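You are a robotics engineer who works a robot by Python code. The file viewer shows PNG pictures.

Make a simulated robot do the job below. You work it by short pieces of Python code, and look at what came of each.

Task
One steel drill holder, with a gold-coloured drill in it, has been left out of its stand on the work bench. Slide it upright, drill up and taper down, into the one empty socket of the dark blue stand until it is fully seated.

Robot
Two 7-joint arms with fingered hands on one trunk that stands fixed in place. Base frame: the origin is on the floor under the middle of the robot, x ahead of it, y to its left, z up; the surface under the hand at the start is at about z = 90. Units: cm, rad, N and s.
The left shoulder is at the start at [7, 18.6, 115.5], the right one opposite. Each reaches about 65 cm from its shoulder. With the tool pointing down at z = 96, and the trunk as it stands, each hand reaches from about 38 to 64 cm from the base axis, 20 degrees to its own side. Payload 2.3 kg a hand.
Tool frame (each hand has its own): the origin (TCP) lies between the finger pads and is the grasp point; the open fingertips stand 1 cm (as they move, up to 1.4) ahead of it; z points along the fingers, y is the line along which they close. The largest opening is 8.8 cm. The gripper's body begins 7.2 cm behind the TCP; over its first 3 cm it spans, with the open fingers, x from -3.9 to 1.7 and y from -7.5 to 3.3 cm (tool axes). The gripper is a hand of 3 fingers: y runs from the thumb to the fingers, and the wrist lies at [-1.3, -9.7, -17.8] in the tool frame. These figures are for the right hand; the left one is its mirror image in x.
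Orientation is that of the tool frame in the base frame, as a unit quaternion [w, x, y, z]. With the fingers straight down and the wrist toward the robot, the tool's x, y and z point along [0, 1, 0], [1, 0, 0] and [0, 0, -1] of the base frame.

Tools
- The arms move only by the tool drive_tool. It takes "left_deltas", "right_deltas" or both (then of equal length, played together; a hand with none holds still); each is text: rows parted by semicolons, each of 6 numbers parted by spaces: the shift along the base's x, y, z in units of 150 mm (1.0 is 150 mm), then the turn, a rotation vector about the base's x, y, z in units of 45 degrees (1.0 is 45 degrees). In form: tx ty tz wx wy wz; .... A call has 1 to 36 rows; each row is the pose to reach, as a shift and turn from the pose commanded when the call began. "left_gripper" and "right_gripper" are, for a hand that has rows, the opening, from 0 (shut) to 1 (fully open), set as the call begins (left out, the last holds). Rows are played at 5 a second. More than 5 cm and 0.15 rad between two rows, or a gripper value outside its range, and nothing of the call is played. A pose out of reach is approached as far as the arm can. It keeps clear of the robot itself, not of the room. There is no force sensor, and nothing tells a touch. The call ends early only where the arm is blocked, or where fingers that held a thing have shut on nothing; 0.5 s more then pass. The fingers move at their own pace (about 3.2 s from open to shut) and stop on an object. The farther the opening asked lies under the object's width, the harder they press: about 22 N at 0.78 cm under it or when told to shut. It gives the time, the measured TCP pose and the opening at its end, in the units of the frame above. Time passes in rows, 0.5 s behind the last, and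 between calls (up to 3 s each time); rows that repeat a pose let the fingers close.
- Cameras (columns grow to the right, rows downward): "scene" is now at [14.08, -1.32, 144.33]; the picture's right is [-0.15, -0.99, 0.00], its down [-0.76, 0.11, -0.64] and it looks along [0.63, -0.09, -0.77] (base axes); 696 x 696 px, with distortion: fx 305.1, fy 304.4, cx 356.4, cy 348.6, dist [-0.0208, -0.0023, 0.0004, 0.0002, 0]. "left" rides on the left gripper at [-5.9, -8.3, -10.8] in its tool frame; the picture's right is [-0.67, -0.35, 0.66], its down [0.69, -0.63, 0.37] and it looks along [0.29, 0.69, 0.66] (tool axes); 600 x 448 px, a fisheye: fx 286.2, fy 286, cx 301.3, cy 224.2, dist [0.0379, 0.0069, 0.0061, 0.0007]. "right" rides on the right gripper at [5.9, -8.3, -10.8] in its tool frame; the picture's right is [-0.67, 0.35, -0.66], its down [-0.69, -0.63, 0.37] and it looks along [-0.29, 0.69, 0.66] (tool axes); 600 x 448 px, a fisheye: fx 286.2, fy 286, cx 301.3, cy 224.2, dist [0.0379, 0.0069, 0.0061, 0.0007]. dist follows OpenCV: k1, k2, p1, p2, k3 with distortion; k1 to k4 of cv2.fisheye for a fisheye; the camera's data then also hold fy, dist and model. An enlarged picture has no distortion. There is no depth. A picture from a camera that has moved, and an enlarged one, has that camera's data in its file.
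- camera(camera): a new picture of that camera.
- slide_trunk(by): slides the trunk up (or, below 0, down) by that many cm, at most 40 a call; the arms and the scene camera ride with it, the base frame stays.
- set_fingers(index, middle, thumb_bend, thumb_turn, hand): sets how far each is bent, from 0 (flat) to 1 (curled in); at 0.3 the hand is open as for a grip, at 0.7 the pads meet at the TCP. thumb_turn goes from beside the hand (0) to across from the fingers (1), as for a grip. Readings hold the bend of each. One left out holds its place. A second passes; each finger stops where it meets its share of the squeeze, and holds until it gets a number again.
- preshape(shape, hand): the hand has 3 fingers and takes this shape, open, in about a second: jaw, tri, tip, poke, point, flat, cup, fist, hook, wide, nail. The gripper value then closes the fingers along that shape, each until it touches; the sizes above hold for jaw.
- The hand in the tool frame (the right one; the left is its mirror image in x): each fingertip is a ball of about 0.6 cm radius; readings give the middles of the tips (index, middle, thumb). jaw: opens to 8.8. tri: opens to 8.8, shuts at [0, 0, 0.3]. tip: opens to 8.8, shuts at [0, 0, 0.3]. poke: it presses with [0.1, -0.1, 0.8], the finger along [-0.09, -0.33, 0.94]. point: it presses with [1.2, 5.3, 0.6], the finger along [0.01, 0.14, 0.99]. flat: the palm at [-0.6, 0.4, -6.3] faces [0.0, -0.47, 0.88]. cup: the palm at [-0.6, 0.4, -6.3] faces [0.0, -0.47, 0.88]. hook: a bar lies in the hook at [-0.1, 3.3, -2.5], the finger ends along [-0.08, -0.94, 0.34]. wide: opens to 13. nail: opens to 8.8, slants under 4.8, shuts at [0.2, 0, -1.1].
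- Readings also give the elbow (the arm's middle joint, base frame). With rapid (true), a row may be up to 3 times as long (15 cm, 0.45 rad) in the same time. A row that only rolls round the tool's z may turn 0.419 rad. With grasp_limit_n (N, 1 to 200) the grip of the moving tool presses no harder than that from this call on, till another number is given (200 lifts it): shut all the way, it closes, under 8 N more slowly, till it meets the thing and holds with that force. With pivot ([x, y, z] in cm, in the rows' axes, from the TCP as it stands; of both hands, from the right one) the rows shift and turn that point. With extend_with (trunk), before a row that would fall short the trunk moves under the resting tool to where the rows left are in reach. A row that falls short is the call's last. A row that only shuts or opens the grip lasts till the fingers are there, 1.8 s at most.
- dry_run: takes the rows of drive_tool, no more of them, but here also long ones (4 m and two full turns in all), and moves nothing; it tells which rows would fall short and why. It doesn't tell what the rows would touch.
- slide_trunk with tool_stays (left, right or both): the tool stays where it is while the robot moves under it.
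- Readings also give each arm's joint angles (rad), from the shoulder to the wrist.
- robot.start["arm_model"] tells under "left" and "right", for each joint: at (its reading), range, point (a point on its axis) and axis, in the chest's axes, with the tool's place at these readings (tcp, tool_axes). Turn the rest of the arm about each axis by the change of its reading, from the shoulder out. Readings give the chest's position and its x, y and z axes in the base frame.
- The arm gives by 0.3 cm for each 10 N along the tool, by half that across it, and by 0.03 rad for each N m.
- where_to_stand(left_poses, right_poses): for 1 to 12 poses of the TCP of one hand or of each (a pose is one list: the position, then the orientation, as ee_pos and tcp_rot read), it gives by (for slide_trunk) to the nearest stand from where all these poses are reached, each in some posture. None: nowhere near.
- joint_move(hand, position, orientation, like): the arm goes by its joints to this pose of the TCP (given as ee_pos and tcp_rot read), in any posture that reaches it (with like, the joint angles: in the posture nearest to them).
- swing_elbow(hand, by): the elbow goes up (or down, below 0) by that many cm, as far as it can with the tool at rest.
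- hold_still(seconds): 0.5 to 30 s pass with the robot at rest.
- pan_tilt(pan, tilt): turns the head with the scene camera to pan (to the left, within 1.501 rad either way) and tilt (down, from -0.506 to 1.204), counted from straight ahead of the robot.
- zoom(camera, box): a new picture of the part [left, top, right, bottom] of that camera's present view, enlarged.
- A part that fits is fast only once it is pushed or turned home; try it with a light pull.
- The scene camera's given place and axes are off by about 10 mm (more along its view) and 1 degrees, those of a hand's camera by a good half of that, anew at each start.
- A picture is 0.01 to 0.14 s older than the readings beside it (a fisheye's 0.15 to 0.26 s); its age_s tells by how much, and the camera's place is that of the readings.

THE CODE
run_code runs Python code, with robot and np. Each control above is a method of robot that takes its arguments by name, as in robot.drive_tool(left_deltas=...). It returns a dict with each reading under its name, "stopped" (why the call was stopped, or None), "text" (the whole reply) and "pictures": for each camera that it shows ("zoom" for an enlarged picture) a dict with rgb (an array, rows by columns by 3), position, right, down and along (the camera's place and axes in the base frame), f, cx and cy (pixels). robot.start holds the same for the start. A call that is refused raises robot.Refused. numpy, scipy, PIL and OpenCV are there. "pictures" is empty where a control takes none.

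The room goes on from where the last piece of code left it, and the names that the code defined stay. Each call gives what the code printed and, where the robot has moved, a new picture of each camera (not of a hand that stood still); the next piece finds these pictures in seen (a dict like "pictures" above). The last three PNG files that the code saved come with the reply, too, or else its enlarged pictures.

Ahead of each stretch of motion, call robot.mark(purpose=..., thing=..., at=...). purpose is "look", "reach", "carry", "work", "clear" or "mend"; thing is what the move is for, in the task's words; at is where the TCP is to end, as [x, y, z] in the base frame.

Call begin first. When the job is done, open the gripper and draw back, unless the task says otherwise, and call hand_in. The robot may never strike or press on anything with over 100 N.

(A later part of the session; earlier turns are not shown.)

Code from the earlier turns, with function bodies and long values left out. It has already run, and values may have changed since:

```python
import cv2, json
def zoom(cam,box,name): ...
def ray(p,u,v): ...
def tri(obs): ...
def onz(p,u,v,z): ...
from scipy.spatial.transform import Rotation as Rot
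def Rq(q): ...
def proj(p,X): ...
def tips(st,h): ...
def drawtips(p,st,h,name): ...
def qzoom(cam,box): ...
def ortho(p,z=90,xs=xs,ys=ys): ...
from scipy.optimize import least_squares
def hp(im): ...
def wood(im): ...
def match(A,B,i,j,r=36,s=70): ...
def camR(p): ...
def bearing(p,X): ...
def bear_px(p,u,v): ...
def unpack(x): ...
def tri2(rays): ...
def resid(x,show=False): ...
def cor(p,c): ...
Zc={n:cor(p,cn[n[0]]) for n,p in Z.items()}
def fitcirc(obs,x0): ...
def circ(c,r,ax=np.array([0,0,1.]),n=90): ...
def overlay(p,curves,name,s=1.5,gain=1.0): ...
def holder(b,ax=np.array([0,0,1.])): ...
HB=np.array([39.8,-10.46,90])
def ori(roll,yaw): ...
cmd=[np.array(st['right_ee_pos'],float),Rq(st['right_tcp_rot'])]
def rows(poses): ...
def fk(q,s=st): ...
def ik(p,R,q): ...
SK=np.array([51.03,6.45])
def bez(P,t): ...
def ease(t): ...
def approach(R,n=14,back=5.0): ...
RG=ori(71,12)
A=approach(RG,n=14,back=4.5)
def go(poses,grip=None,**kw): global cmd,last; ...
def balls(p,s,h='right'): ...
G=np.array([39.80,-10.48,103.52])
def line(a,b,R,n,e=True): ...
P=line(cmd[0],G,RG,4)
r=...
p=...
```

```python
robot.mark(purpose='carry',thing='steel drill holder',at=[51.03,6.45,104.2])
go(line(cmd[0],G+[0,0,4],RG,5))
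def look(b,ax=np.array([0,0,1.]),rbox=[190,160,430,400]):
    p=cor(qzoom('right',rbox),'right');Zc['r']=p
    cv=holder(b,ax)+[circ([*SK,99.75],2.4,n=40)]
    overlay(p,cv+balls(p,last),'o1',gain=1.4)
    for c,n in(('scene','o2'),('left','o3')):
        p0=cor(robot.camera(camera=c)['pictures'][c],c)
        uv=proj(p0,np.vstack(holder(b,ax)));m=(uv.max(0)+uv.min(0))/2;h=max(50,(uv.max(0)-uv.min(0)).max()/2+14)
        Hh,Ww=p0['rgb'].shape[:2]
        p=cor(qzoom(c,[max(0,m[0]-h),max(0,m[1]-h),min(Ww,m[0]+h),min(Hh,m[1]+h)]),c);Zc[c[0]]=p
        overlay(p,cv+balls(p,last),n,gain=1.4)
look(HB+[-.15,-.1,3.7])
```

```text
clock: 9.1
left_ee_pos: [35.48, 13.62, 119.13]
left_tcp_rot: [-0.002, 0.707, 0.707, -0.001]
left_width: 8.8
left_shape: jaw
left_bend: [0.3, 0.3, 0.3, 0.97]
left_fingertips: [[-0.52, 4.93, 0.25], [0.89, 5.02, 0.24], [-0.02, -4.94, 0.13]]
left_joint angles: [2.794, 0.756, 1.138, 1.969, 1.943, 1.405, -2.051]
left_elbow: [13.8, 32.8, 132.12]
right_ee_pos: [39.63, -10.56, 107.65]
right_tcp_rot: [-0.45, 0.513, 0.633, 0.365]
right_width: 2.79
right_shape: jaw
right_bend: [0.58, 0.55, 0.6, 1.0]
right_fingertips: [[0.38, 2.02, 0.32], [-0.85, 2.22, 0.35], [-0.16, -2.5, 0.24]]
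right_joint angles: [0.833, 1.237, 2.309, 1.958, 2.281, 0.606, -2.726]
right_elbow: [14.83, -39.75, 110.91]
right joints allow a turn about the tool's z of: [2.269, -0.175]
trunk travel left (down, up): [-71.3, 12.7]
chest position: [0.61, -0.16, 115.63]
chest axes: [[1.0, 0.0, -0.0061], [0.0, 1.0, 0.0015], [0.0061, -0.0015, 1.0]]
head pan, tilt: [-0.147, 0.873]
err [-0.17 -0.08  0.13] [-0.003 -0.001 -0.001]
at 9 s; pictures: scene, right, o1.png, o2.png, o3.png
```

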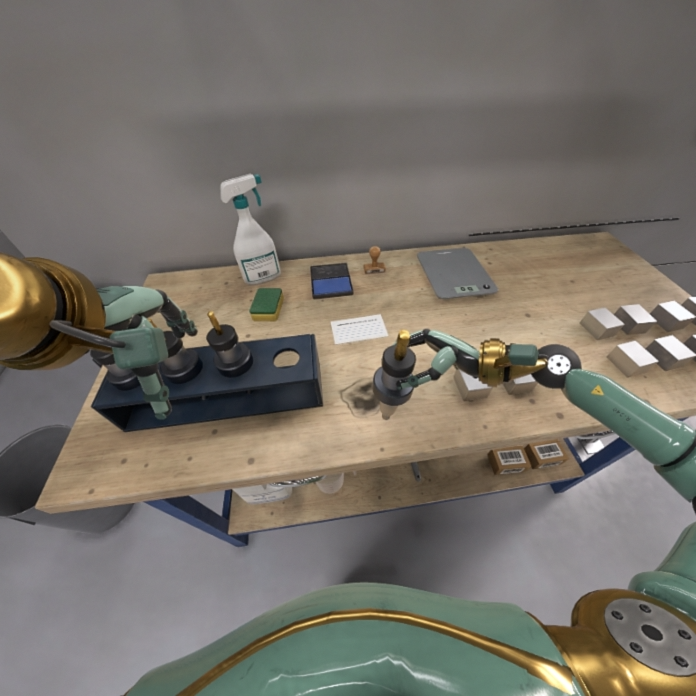

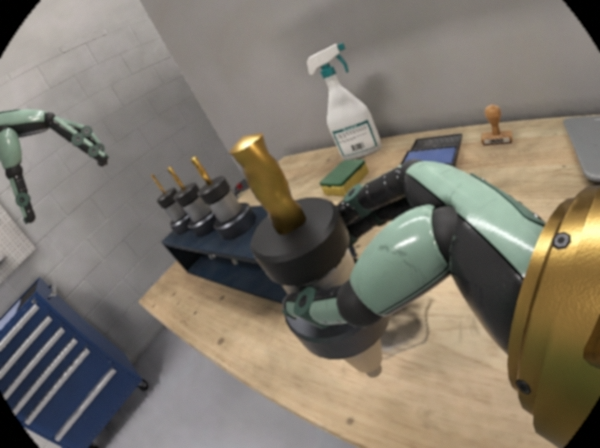

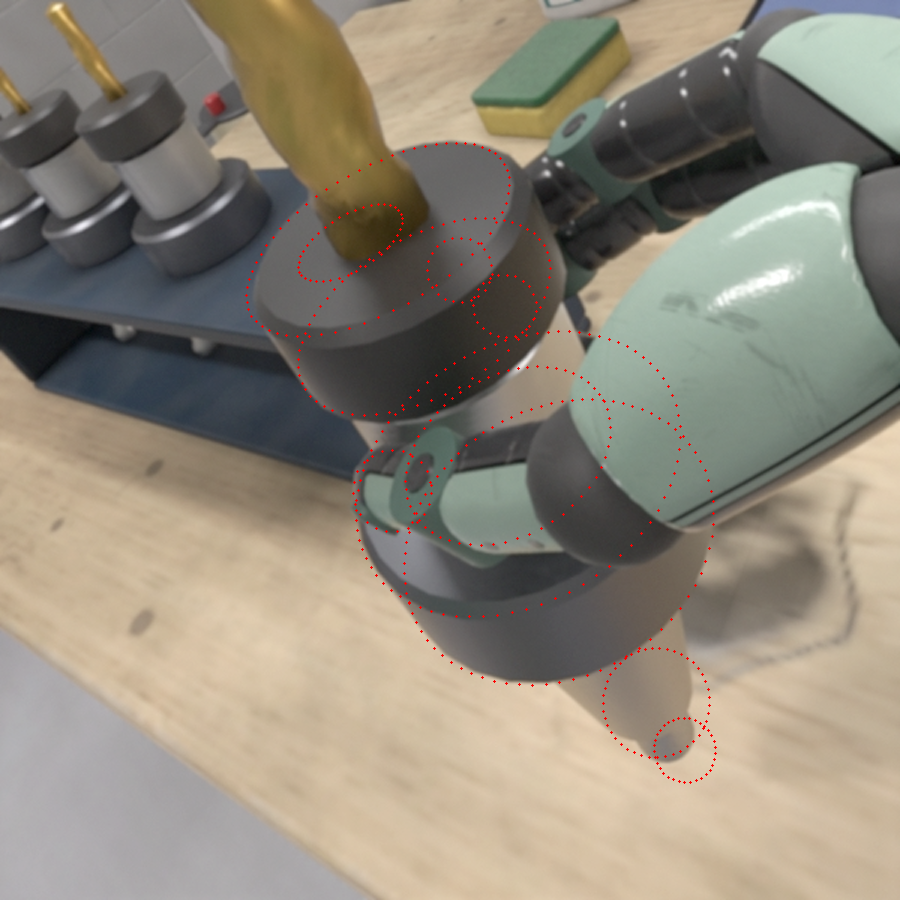

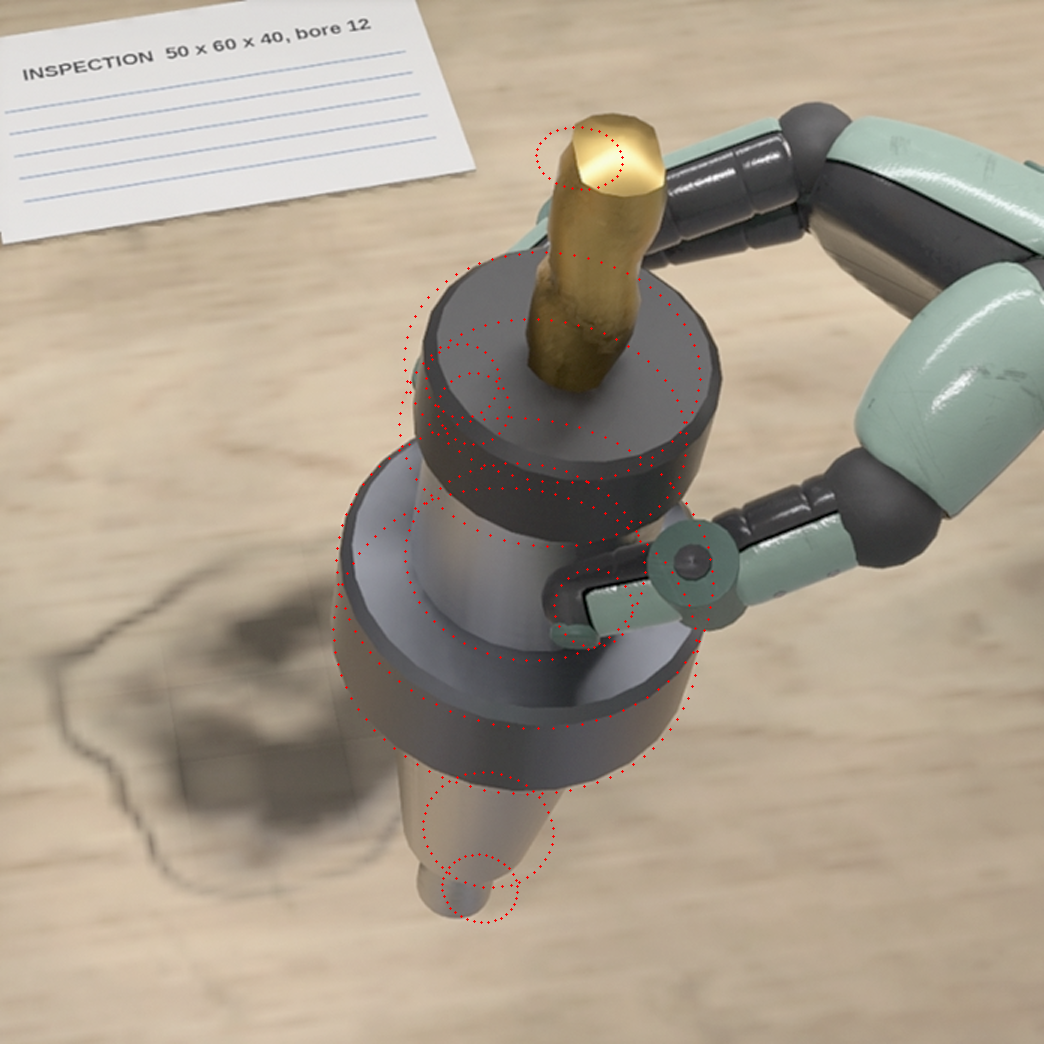

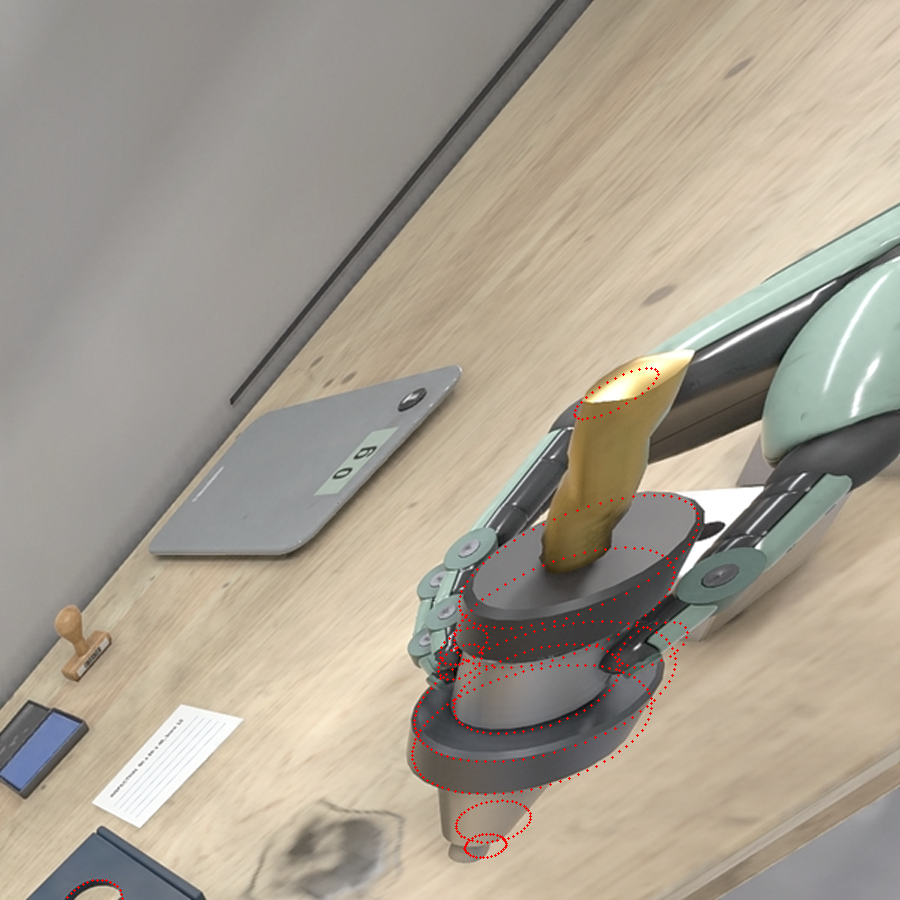

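```python
def T(*obs): return tri([(Zc[k],u/1.5,v/1.5) for k,u,v in obs])
b,e=T(('r',665,733),('s',454,884),('l',468,851));print('stud',b,e)
t,e=T(('s',616,152),('l',636,374));print('tip',t,e)
ax=(t-b)/np.linalg.norm(t-b);print(ax,np.linalg.norm(t-b))
off=b-cmd[0];print('stud off',off)
end=np.array([SK[0]+.15,SK[1]-.25,115.3])
ts=np.linspace(0,1,16)[1:]
P=[(bez([cmd[0],cmd[0]+[0,0,10.5],end+[-4,-6,2.5],end+[0,0,1.5],end],ease(t)),RG) for t in ts]
print(np.array([p+off for p,_ in P]).round(1))
r=robot.dry_run(right_deltas=rows(P));print(r['text'])
if 'every row is in reach' in r['text'] and abs(off[2]+13.7)<.6:
    go(P);look(cmd[0]+off,ax)
```

```text
stud [ 39.87 -10.01  93.66] [0.05, 0.08, 0.08]
tip [ 39.68 -11.11 115.05] [0.02, 0.02]
[-0.00887058 -0.05135601  0.99864101] 21.419108291429875
stud off [  0.07   0.47 -13.86]
[[ 39.9 -10.   94.2]
 [ 40.   -9.9  95.6]
 [ 40.3  -9.4  97.4]
 [ 41.   -8.4  99.3]
 [ 42.1  -6.7 100.9]
 [ 43.6  -4.5 102.1]
 [ 45.3  -2.1 102.8]
 [ 47.    0.4 103. ]
 [ 48.5   2.7 103. ]
 [ 49.7   4.4 102.7]
 [ 50.5   5.6 102.4]
 [ 51.    6.3 102. ]
 [ 51.2   6.6 101.7]
 [ 51.2   6.7 101.5]
 [ 51.2   6.7 101.4]]
every row is in reach
right fingertips at the last pose, as now bent (base frame): [[52.9, 7.1, 115.6], [53.2, 6.8, 114.4], [48.6, 5.9, 115.2]]
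clock: 13.3
left_ee_pos: [35.28, 13.99, 119.21]
left_tcp_rot: [0.0, 0.707, 0.707, -0.001]
left_width: 8.8
left_shape: jaw
left_bend: [0.3, 0.3, 0.3, 0.97]
left_fingertips: [[-0.52, 4.93, 0.25], [0.89, 5.02, 0.24], [-0.02, -4.94, 0.13]]
left_joint angles: [2.801, 0.757, 1.141, 1.97, 1.95, 1.41, -2.049]
left_elbow: [13.77, 32.83, 132.14]
right_ee_pos: [51.06, 6.14, 115.44]
right_tcp_rot: [-0.45, 0.513, 0.634, 0.365]
right_width: 2.77
right_shape: jaw
right_bend: [0.58, 0.56, 0.55, 1.0]
right_fingertips: [[0.38, 2.02, 0.32], [-0.88, 2.06, 0.43], [-0.09, -2.48, 0.23]]
right_joint angles: [1.473, 0.417, 1.969, 1.281, 1.854, 0.642, -2.255]
right_elbow: [28.88, -25.89, 114.22]
right joints allow a turn about the tool's z of: [1.047, -0.349]
trunk travel left (down, up): [-71.3, 12.7]
chest position: [0.88, 0.09, 115.48]
chest axes: [[1.0, 0.0, -0.0075], [0.0, 1.0, -0.0009], [0.0075, 0.0009, 1.0]]
head pan, tilt: [-0.147, 0.873]
err [-0.12 -0.06  0.14] [-0.003 -0.002 -0.   ]
at 13 s; pictures: scene, right, o1.png, o2.png, o3.png
```

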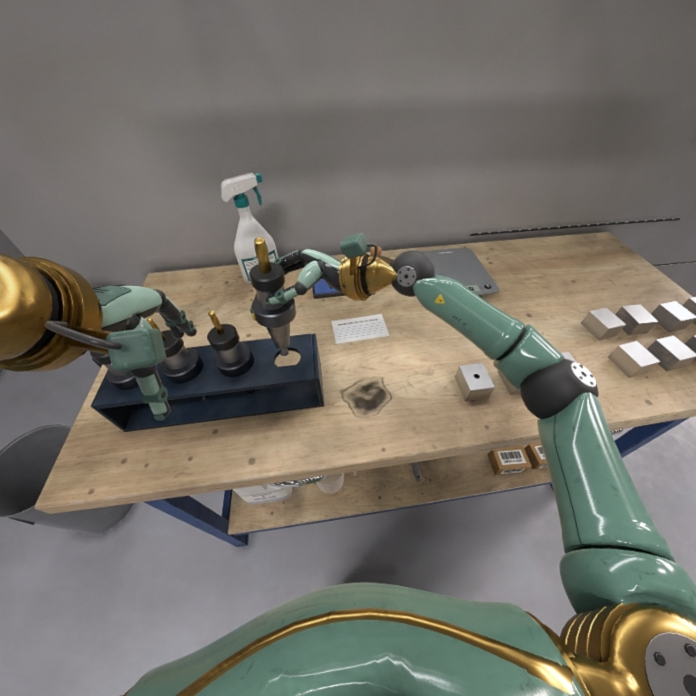

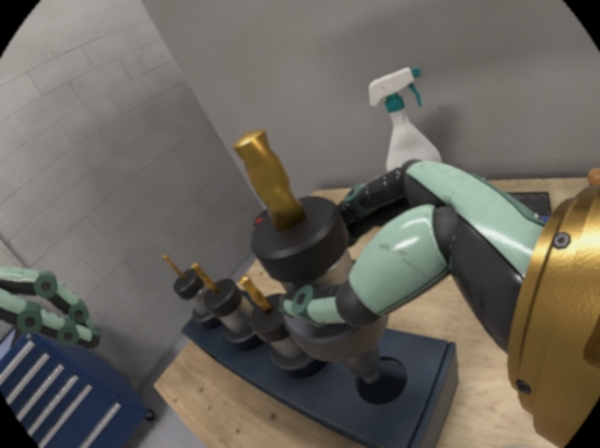

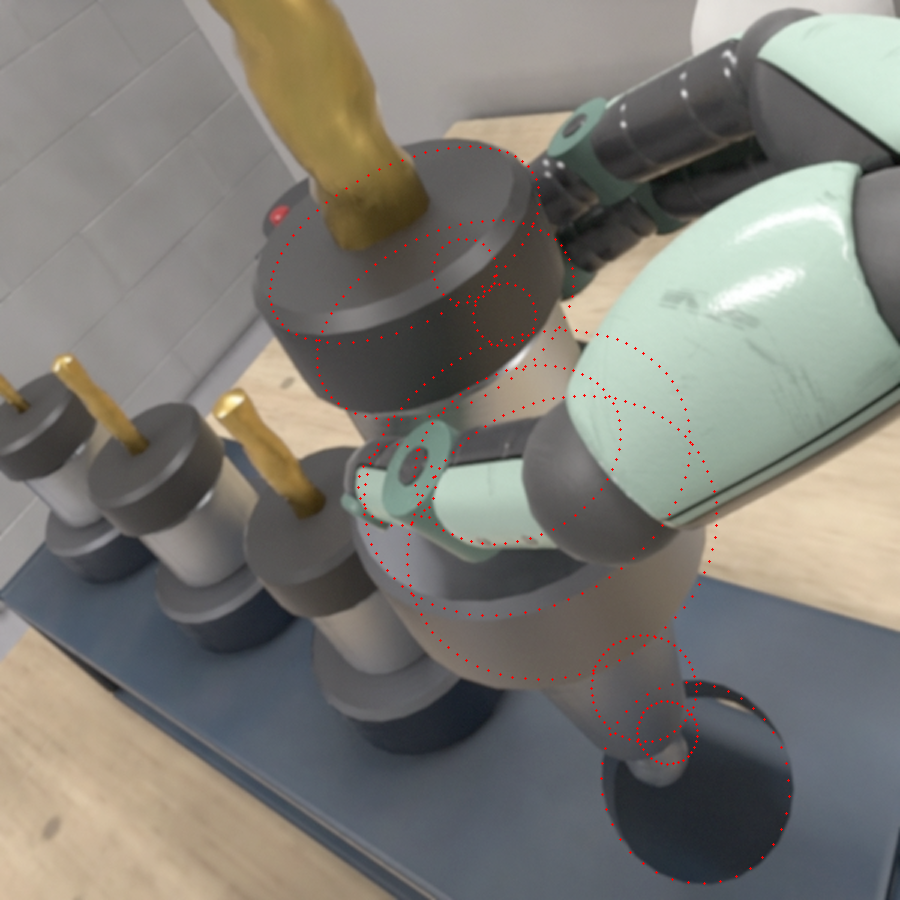

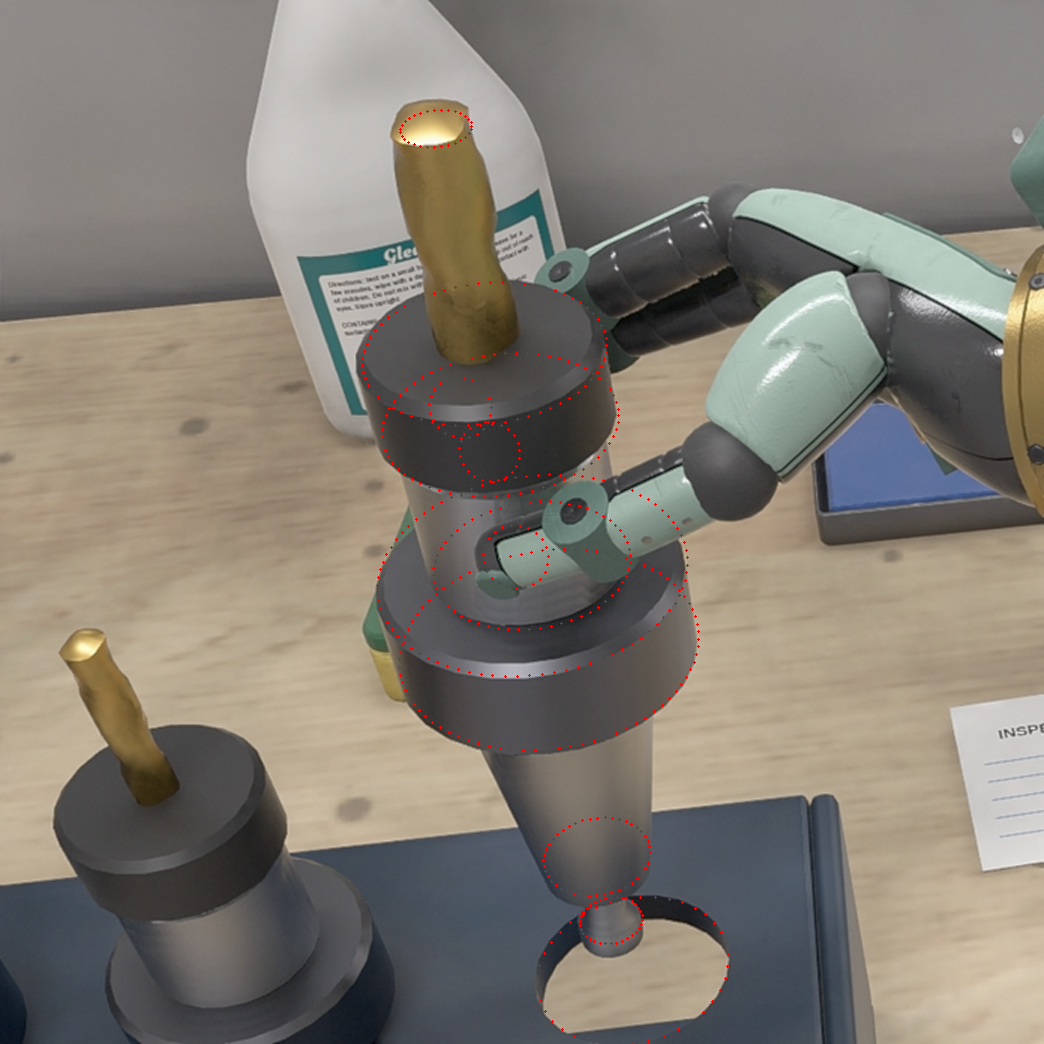

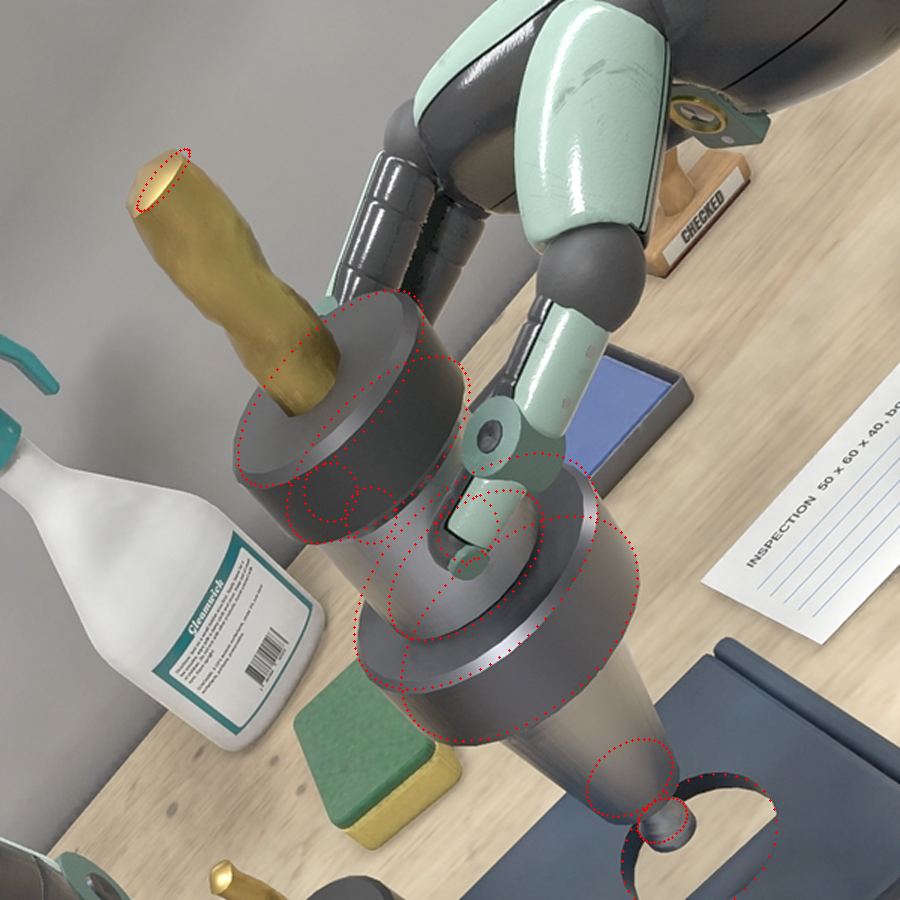

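```python
b,e=T(('r',657,755),('s',611,925),('l',667,823));print('stud',b,e)
t,e=T(('s',432,124),('l',159,180));print('tip',t,e)
print('nut',T(('s',482,342),('l',325,380),('r',397,222)))
print('hole',fitcirc([(Zc['r'],np.array([(603,780),(700,681),(793,790),(700,882),(765,857),(632,850)])/1.5),(Zc['s'],np.array([(537,985),(655,896),(729,960),(568,1032),(685,1021)])/1.5),(Zc['l'],np.array([(722,772),(777,815),(622,865),(750,880)])/1.5)],[51,6.4,99.7,2.4]))
# silhouette fit of holder pose
pts={('s',16.8,2.25):[(357,362),(606,335),(470,420),(400,405),(560,396),(410,296)],
     ('l',16.8,2.25):[(234,455),(260,486),(390,290),(423,325),(350,445),(265,385)],
     ('r',16.8,2.25):[(255,295),(325,333),(455,139),(533,190),(450,295),(290,200)],
     ('s',9.25,3.15):[(520,753),(697,640),(430,725),(640,720)],
     ('l',9.25,3.15):[(465,745),(637,580),(580,690)],
     ('r',9.25,3.15):[(520,688),(640,655),(700,570),(440,655)]}
def fitpose(pts,stud,tip,x0):
    def f(x):
        ax=np.array([x[3],x[4],1]);ax/=np.linalg.norm(ax);r=[]
        for (k,h,rad),L in pts.items():
            p=Zc[k];c=circ(x[:3]+h*ax,rad,ax,1440);uv=proj(p,c).astype(np.float32);sc=np.linalg.norm(c[0]-p['position'])/p['f']
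            for u,v in L: r.append(cv2.pointPolygonTest(uv,(u/1.5,v/1.5),True)*sc)
        if stud is not None: r+=list(2*(x[:3]+.6*ax-stud)*[1,1,.3])
        if tip is not None: r+=list((x[:3]+21.45*ax-tip)*.5)
        return r
    s=least_squares(f,x0,jac=lambda x:np.array([(np.array(f(x+d))-np.array(f(x-d)))/(2*d.sum()) for d in np.diag([.02,.02,.02,.002,.002])]).T)
    ax=np.array([s.x[3],s.x[4],1]);return s.x[:3],ax/np.linalg.norm(ax),np.std(s.fun)
B,ax,e=fitpose(pts,b,t,np.array([51,6.6,101.4,0,-.04]));print(B,ax,e,'flange bottom',B+9.1*ax)
```

```text
stud [ 50.57   6.57 101.92] [0.12, 0.06, 0.09]
tip [ 51.12   5.62 122.85] [0.01, 0.01]
nut (array([ 51.12,   5.77, 118.39]), [0.06, 0.08, 0.05])
hole (array([51.085,  6.411, 99.742,  2.404]), np.float64(0.087))
[ 50.59163986   6.61219157 101.55861949] [ 0.02635584 -0.04480994  0.99864781] 0.08176887535652874 flange bottom [ 50.83147801   6.20442111 110.64631452]
at 13 s; pictures: none, as the robot has not moved
```

```python
SK=np.array([51.06,6.43])
F=B+9.1*ax;rv=np.cross(ax,[0,0,1]);arm=cmd[0]-F;Ft=np.array([*SK,99.68])
P=[]
n=15
for k in range(1,n+1):
    a=ease(min(1,k/5));tt=k/n;s=1-(1-tt)**3*(1+3*tt)
    dR=Rot.from_rotvec(rv*a).as_matrix()
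    f=np.r_[F[:2]+(Ft[:2]-F[:2])*a,F[2]+(Ft[2]-F[2])*(.75*s+.25*tt)]
    P.append((f+dR@arm,dR@RG))
print(np.array([p for p,_ in P]).round(2))
r=robot.dry_run(right_deltas=rows(P));print(r['text'])
if 'every row is in reach' in r['text']:
    robot.mark(purpose='carry',thing='steel drill holder into the empty socket of the dark blue stand',at=P[-1][0].round(2).tolist())
    go(P);look(np.array([*SK,90.65]))
```

```text
[[ 51.19   6.25 114.92]
 [ 51.22   6.35 114.21]
 [ 51.25   6.48 113.27]
 [ 51.27   6.59 112.19]
 [ 51.29   6.63 111.04]
 [ 51.29   6.63 109.89]
 [ 51.29   6.63 108.79]
 [ 51.29   6.63 107.79]
 [ 51.29   6.63 106.91]
 [ 51.29   6.63 106.16]
 [ 51.29   6.63 105.57]
 [ 51.29   6.63 105.11]
 [ 51.29   6.63 104.77]
 [ 51.29   6.63 104.53]
 [ 51.29   6.63 104.34]]
every row is in reach
right fingertips at the last pose, as now bent (base frame): [[53.0, 7.5, 104.7], [53.2, 7.2, 103.4], [48.7, 6.4, 104.3]]
clock: 16.6
left_ee_pos: [35.25, 14.0, 119.22]
left_tcp_rot: [0.0, 0.707, 0.707, -0.001]
left_width: 8.8
left_shape: jaw
left_bend: [0.3, 0.3, 0.3, 0.97]
left_fingertips: [[-0.52, 4.93, 0.25], [0.89, 5.02, 0.24], [-0.02, -4.94, 0.13]]
left_joint angles: [2.801, 0.756, 1.141, 1.97, 1.948, 1.41, -2.049]
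left_elbow: [13.77, 32.83, 132.14]
right_ee_pos: [51.08, 6.71, 104.47]
right_tcp_rot: [-0.433, 0.516, 0.648, 0.356]
right_width: 2.81
right_shape: jaw
right_bend: [0.58, 0.56, 0.55, 1.0]
right_fingertips: [[0.38, 2.02, 0.32], [-0.98, 2.17, 0.34], [-0.09, -2.48, 0.23]]
right_joint angles: [1.21, 0.393, 1.96, 1.257, 1.84, 0.515, -2.519]
right_elbow: [27.93, -25.43, 108.71]
right joints allow a turn about the tool's z of: [1.222, -0.175]
trunk travel left (down, up): [-71.3, 12.7]
chest position: [0.83, 0.1, 115.49]
chest axes: [[1.0, 0.0, -0.0071], [0.0, 1.0, -0.001], [0.0071, 0.001, 1.0]]
head pan, tilt: [-0.147, 0.873]
err [-0.21  0.08  0.13] [-0.     0.002  0.006]
at 17 s; pictures: scene, right, o1.png, o2.png, o3.png
```

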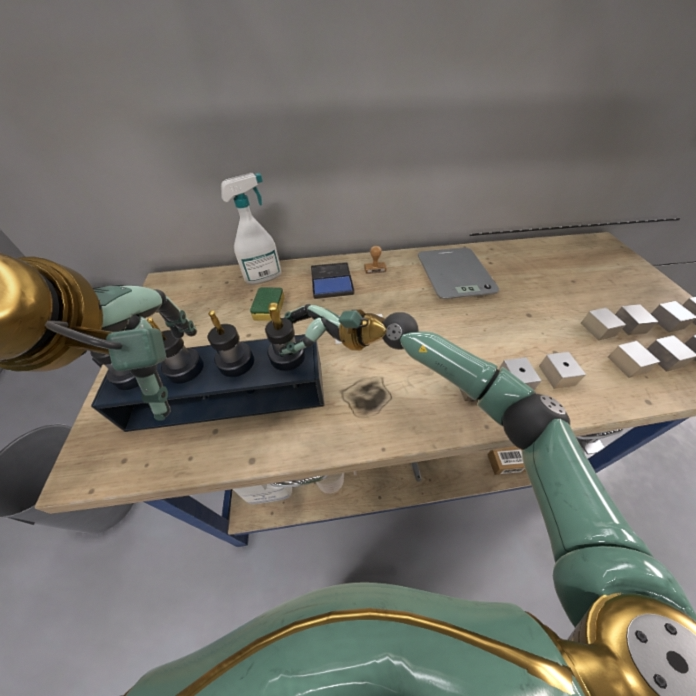

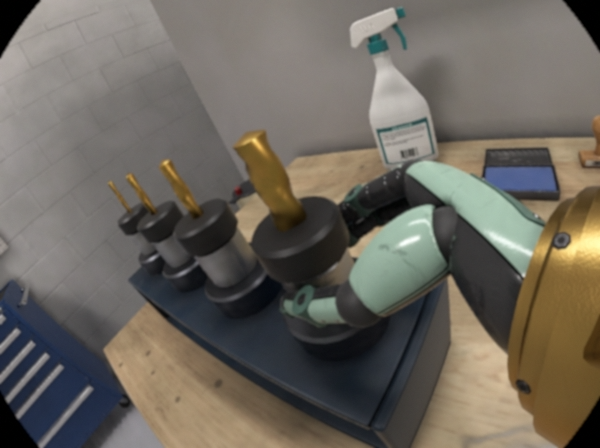

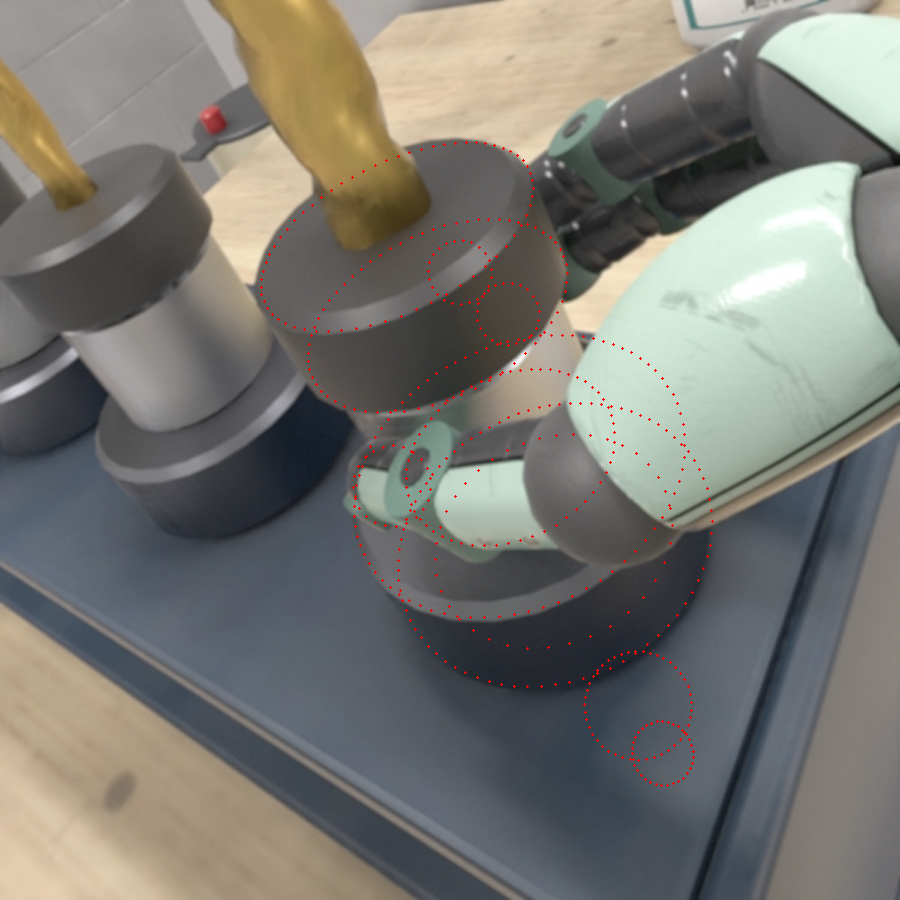

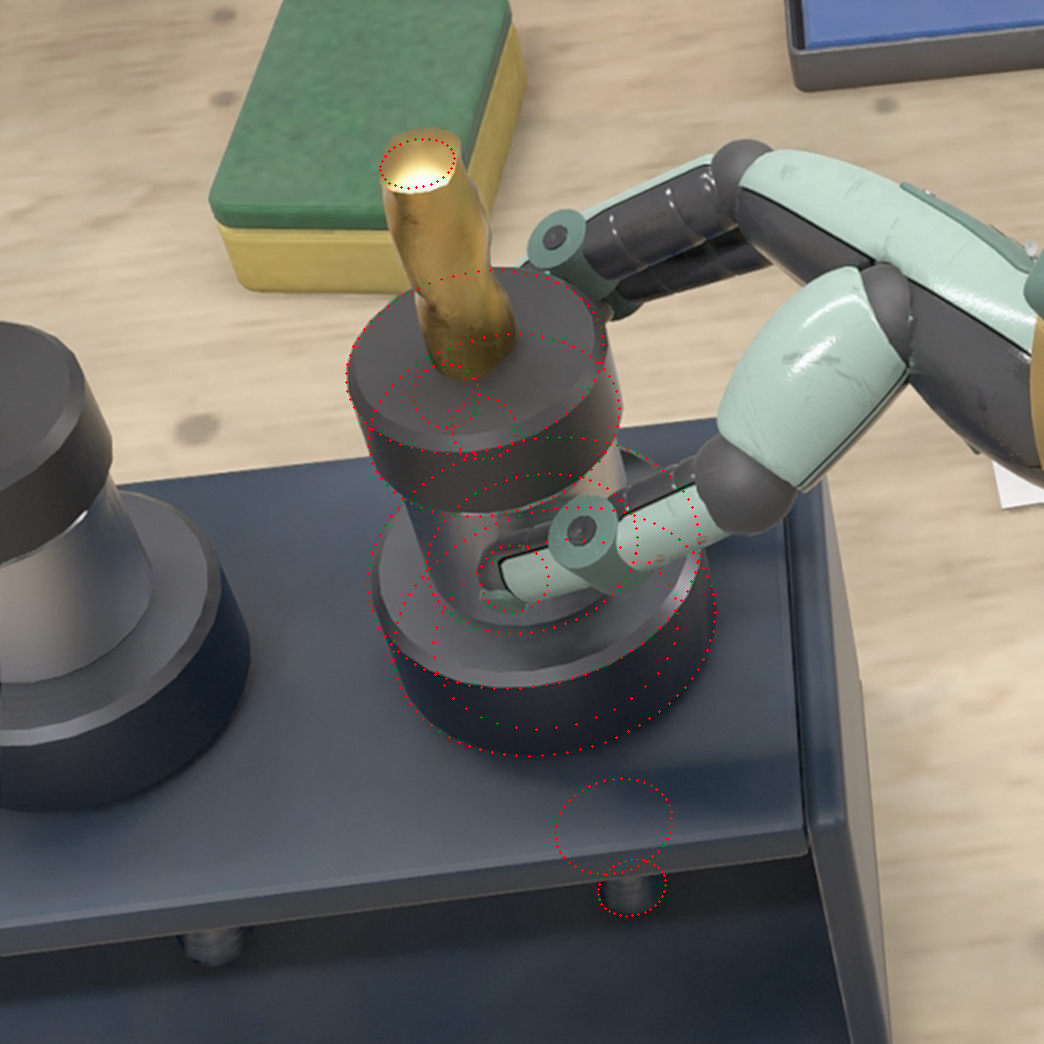

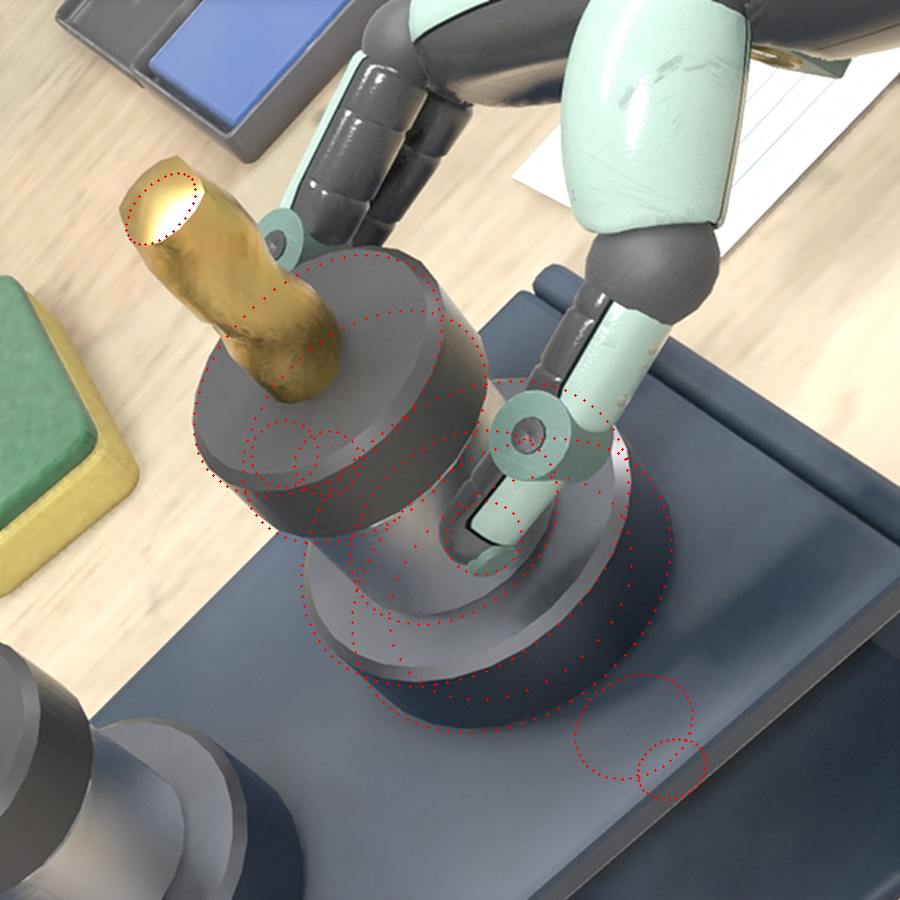

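```python
tgt=cmd[0]+[0,0,-.3]
robot.mark(purpose='work',thing='steel drill holder, pressed home in its socket',at=tgt.round(2).tolist())
go(line(cmd[0],tgt,cmd[1],2));look(np.array([*SK,90.65]))
```

```text
clock: 17.2
left_ee_pos: [35.23, 13.94, 119.22]
left_tcp_rot: [0.0, 0.707, 0.707, -0.001]
left_width: 8.8
left_shape: jaw
left_bend: [0.3, 0.3, 0.3, 0.97]
left_fingertips: [[-0.52, 4.93, 0.25], [0.89, 5.02, 0.24], [-0.02, -4.94, 0.13]]
left_joint angles: [2.798, 0.756, 1.14, 1.967, 1.946, 1.408, -2.051]
left_elbow: [14.08, 32.57, 131.91]
right_ee_pos: [51.16, 6.63, 104.5]
right_tcp_rot: [-0.432, 0.515, 0.648, 0.357]
right_width: 2.85
right_shape: jaw
right_bend: [0.57, 0.56, 0.55, 1.0]
right_fingertips: [[0.38, 2.02, 0.32], [-0.98, 2.17, 0.34], [-0.03, -2.42, 0.14]]
right_joint angles: [1.203, 0.386, 1.965, 1.246, 1.845, 0.517, -2.532]
right_elbow: [27.68, -25.16, 108.33]
right joints allow a turn about the tool's z of: [1.222, -0.175]
trunk travel left (down, up): [-71.3, 12.7]
chest position: [0.82, 0.01, 115.44]
chest axes: [[1.0, -0.0001, -0.006], [0.0001, 1.0, -0.0005], [0.006, 0.0005, 1.0]]
head pan, tilt: [-0.147, 0.873]
err [-0.13 -0.    0.46] [ 0.001 -0.001  0.006]
at 17 s; pictures: scene, o1.png, o2.png, o3.png
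```

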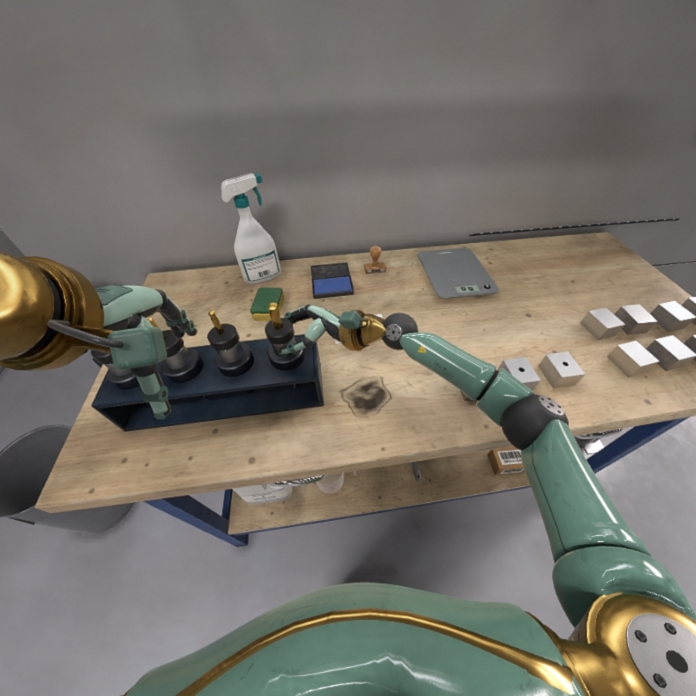

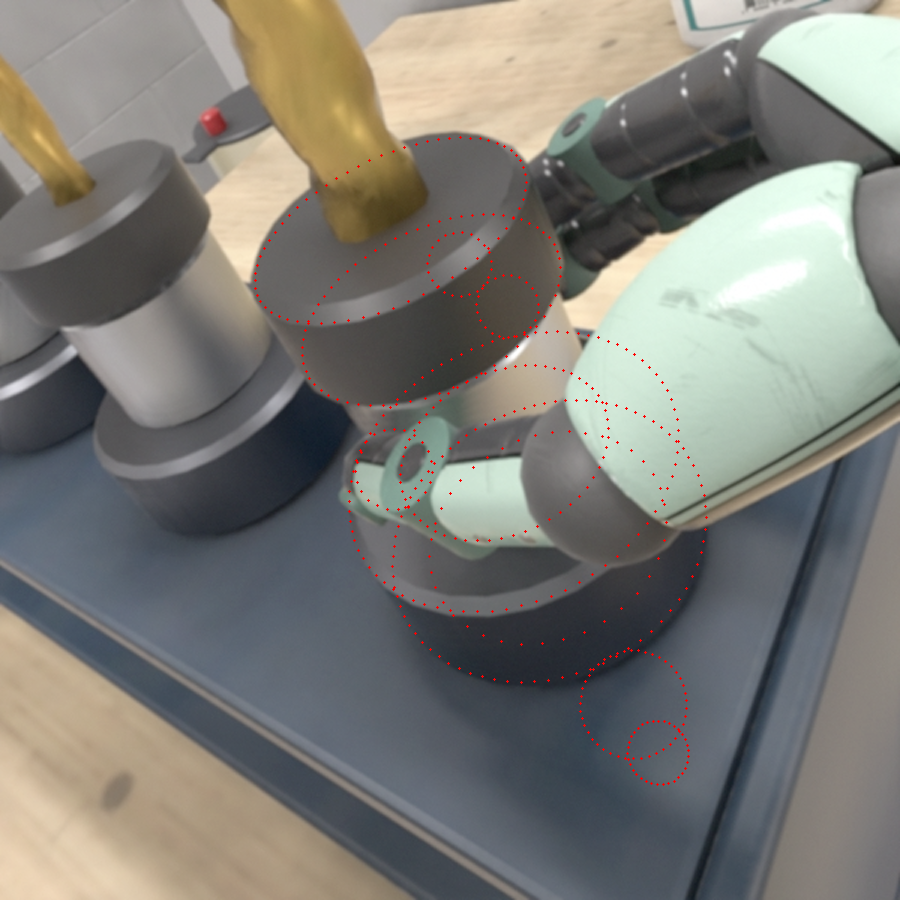

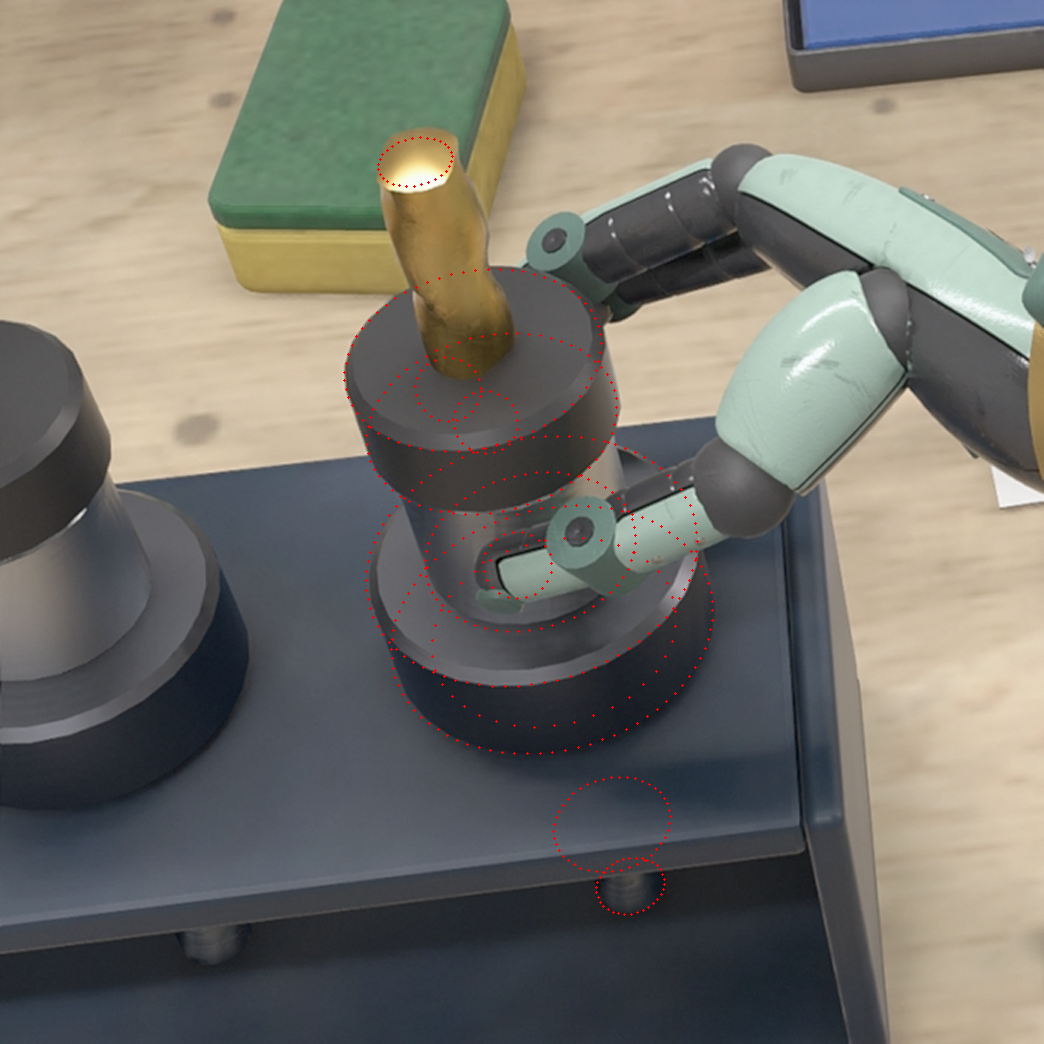

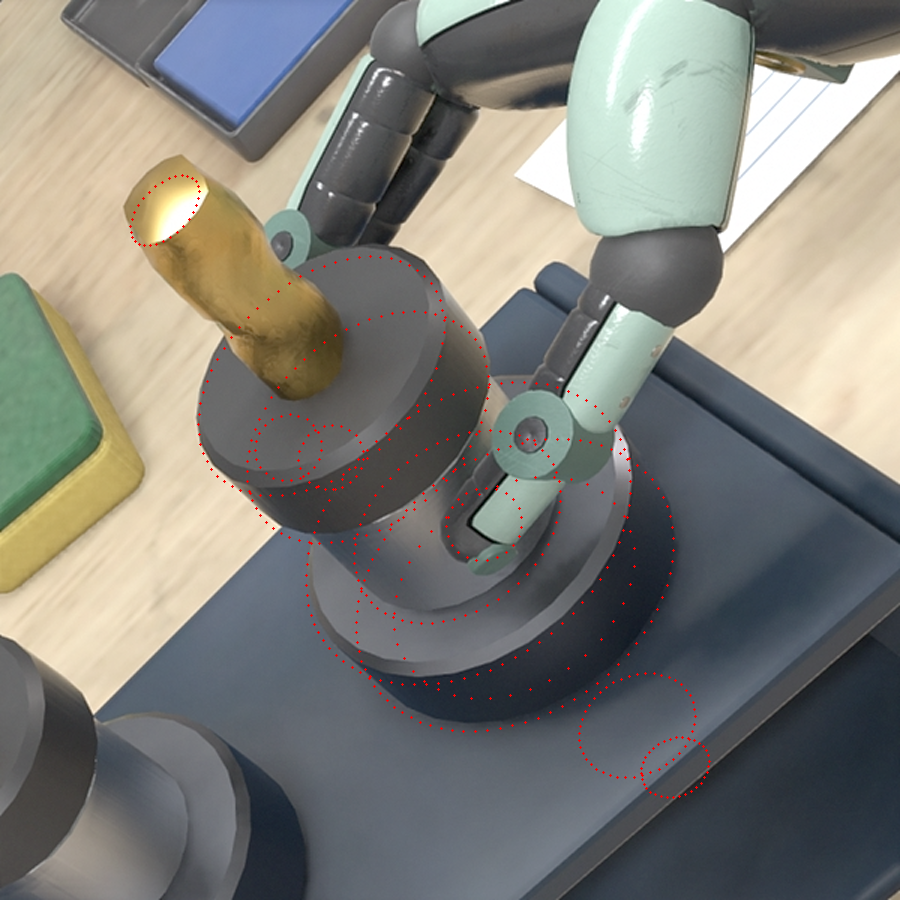

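```python
Rn=cmd[1];p0=cmd[0]+[0,0,.3];pe=p0-10*Rn[:,2]+[-2,0,5]
Pr=[(bez([p0,p0-7*Rn[:,2],pe],ease(t)),Rn) for t in np.linspace(0,1,8)[1:]]
Po=line(cmd[0],p0,Rn,7,e=False)
r=robot.dry_run(right_deltas=rows(Po+Pr));print(r['text'])
if 'every row is in reach' in r['text']:
    robot.mark(purpose='clear',thing='steel drill holder',at=pe.round(2).tolist())
    go(Po,grip=1.0)
    if last['right_width']>5.8: go(Pr)
    look(np.array([*SK,90.65]),rbox=[110,130,350,370])
    p=cor(qzoom('scene',[150,285,330,435]),'scene');Zc['s']=p
    overlay(p,[],'o2',gain=1.4)
```

```text
every row is in reach
right fingertips at the last pose, as now bent (base frame): [[52.9, -1.6, 113.4], [53.1, -2.1, 112.1], [48.6, -2.7, 113.1]]
clock: 20.4
left_ee_pos: [35.23, 13.96, 119.23]
left_tcp_rot: [0.0, 0.707, 0.707, -0.001]
left_width: 8.8
left_shape: jaw
left_bend: [0.3, 0.3, 0.3, 0.97]
left_fingertips: [[-0.52, 4.93, 0.25], [0.89, 5.02, 0.24], [-0.02, -4.94, 0.13]]
left_joint angles: [2.793, 0.752, 1.14, 1.962, 1.944, 1.407, -2.054]
left_elbow: [14.51, 32.69, 132.06]
right_ee_pos: [51.19, 6.63, 104.42]
right_tcp_rot: [-0.432, 0.516, 0.648, 0.356]
right_width: 8.56
right_shape: jaw
right_bend: [0.31, 0.3, 0.3, 0.97]
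right_fingertips: [[0.49, 4.92, 0.2], [-1.06, 4.84, 0.39], [-0.11, -4.99, 0.07]]
right_joint angles: [1.204, 0.374, 1.97, 1.223, 1.852, 0.527, -2.546]
right_elbow: [28.15, -24.99, 108.34]
right joints allow a turn about the tool's z of: [1.222, -0.175]
trunk travel left (down, up): [-71.3, 12.7]
chest position: [0.58, 0.05, 115.47]
chest axes: [[1.0, 0.0, -0.0048], [0.0, 1.0, -0.0007], [0.0048, 0.0007, 1.0]]
head pan, tilt: [-0.147, 0.873]
err [-0.1  -0.    0.08] [-0.001  0.001  0.005]
clock: 22.8
left_ee_pos: [35.37, 13.87, 119.14]
left_tcp_rot: [0.0, 0.707, 0.707, -0.001]
left_width: 8.8
left_shape: jaw
left_bend: [0.3, 0.3, 0.3, 0.97]
left_fingertips: [[-0.52, 4.93, 0.25], [0.89, 5.02, 0.24], [-0.02, -4.94, 0.13]]
left_joint angles: [2.793, 0.752, 1.14, 1.962, 1.944, 1.407, -2.054]
left_elbow: [14.51, 32.69, 132.06]
right_ee_pos: [51.01, -2.53, 113.13]
right_tcp_rot: [-0.431, 0.517, 0.648, 0.356]
right_width: 8.56
right_shape: jaw
right_bend: [0.31, 0.3, 0.3, 0.97]
right_fingertips: [[0.49, 4.92, 0.2], [-1.06, 4.84, 0.39], [-0.11, -4.99, 0.07]]
right_joint angles: [1.353, 0.625, 2.107, 1.306, 1.99, 0.806, -2.524]
right_elbow: [26.74, -30.43, 112.02]
right joints allow a turn about the tool's z of: [1.222, -0.349]
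trunk travel left (down, up): [-71.3, 12.7]
chest position: [0.5, -0.08, 115.35]
chest axes: [[1.0, 0.0, -0.0047], [0.0, 1.0, 0.0], [0.0047, 0.0, 1.0]]
head pan, tilt: [-0.147, 0.873]
err [-0.15 -0.07  0.08] [-0.003  0.     0.003]
at 23 s; pictures: scene, right, o1.png, o3.png, o2.png
```

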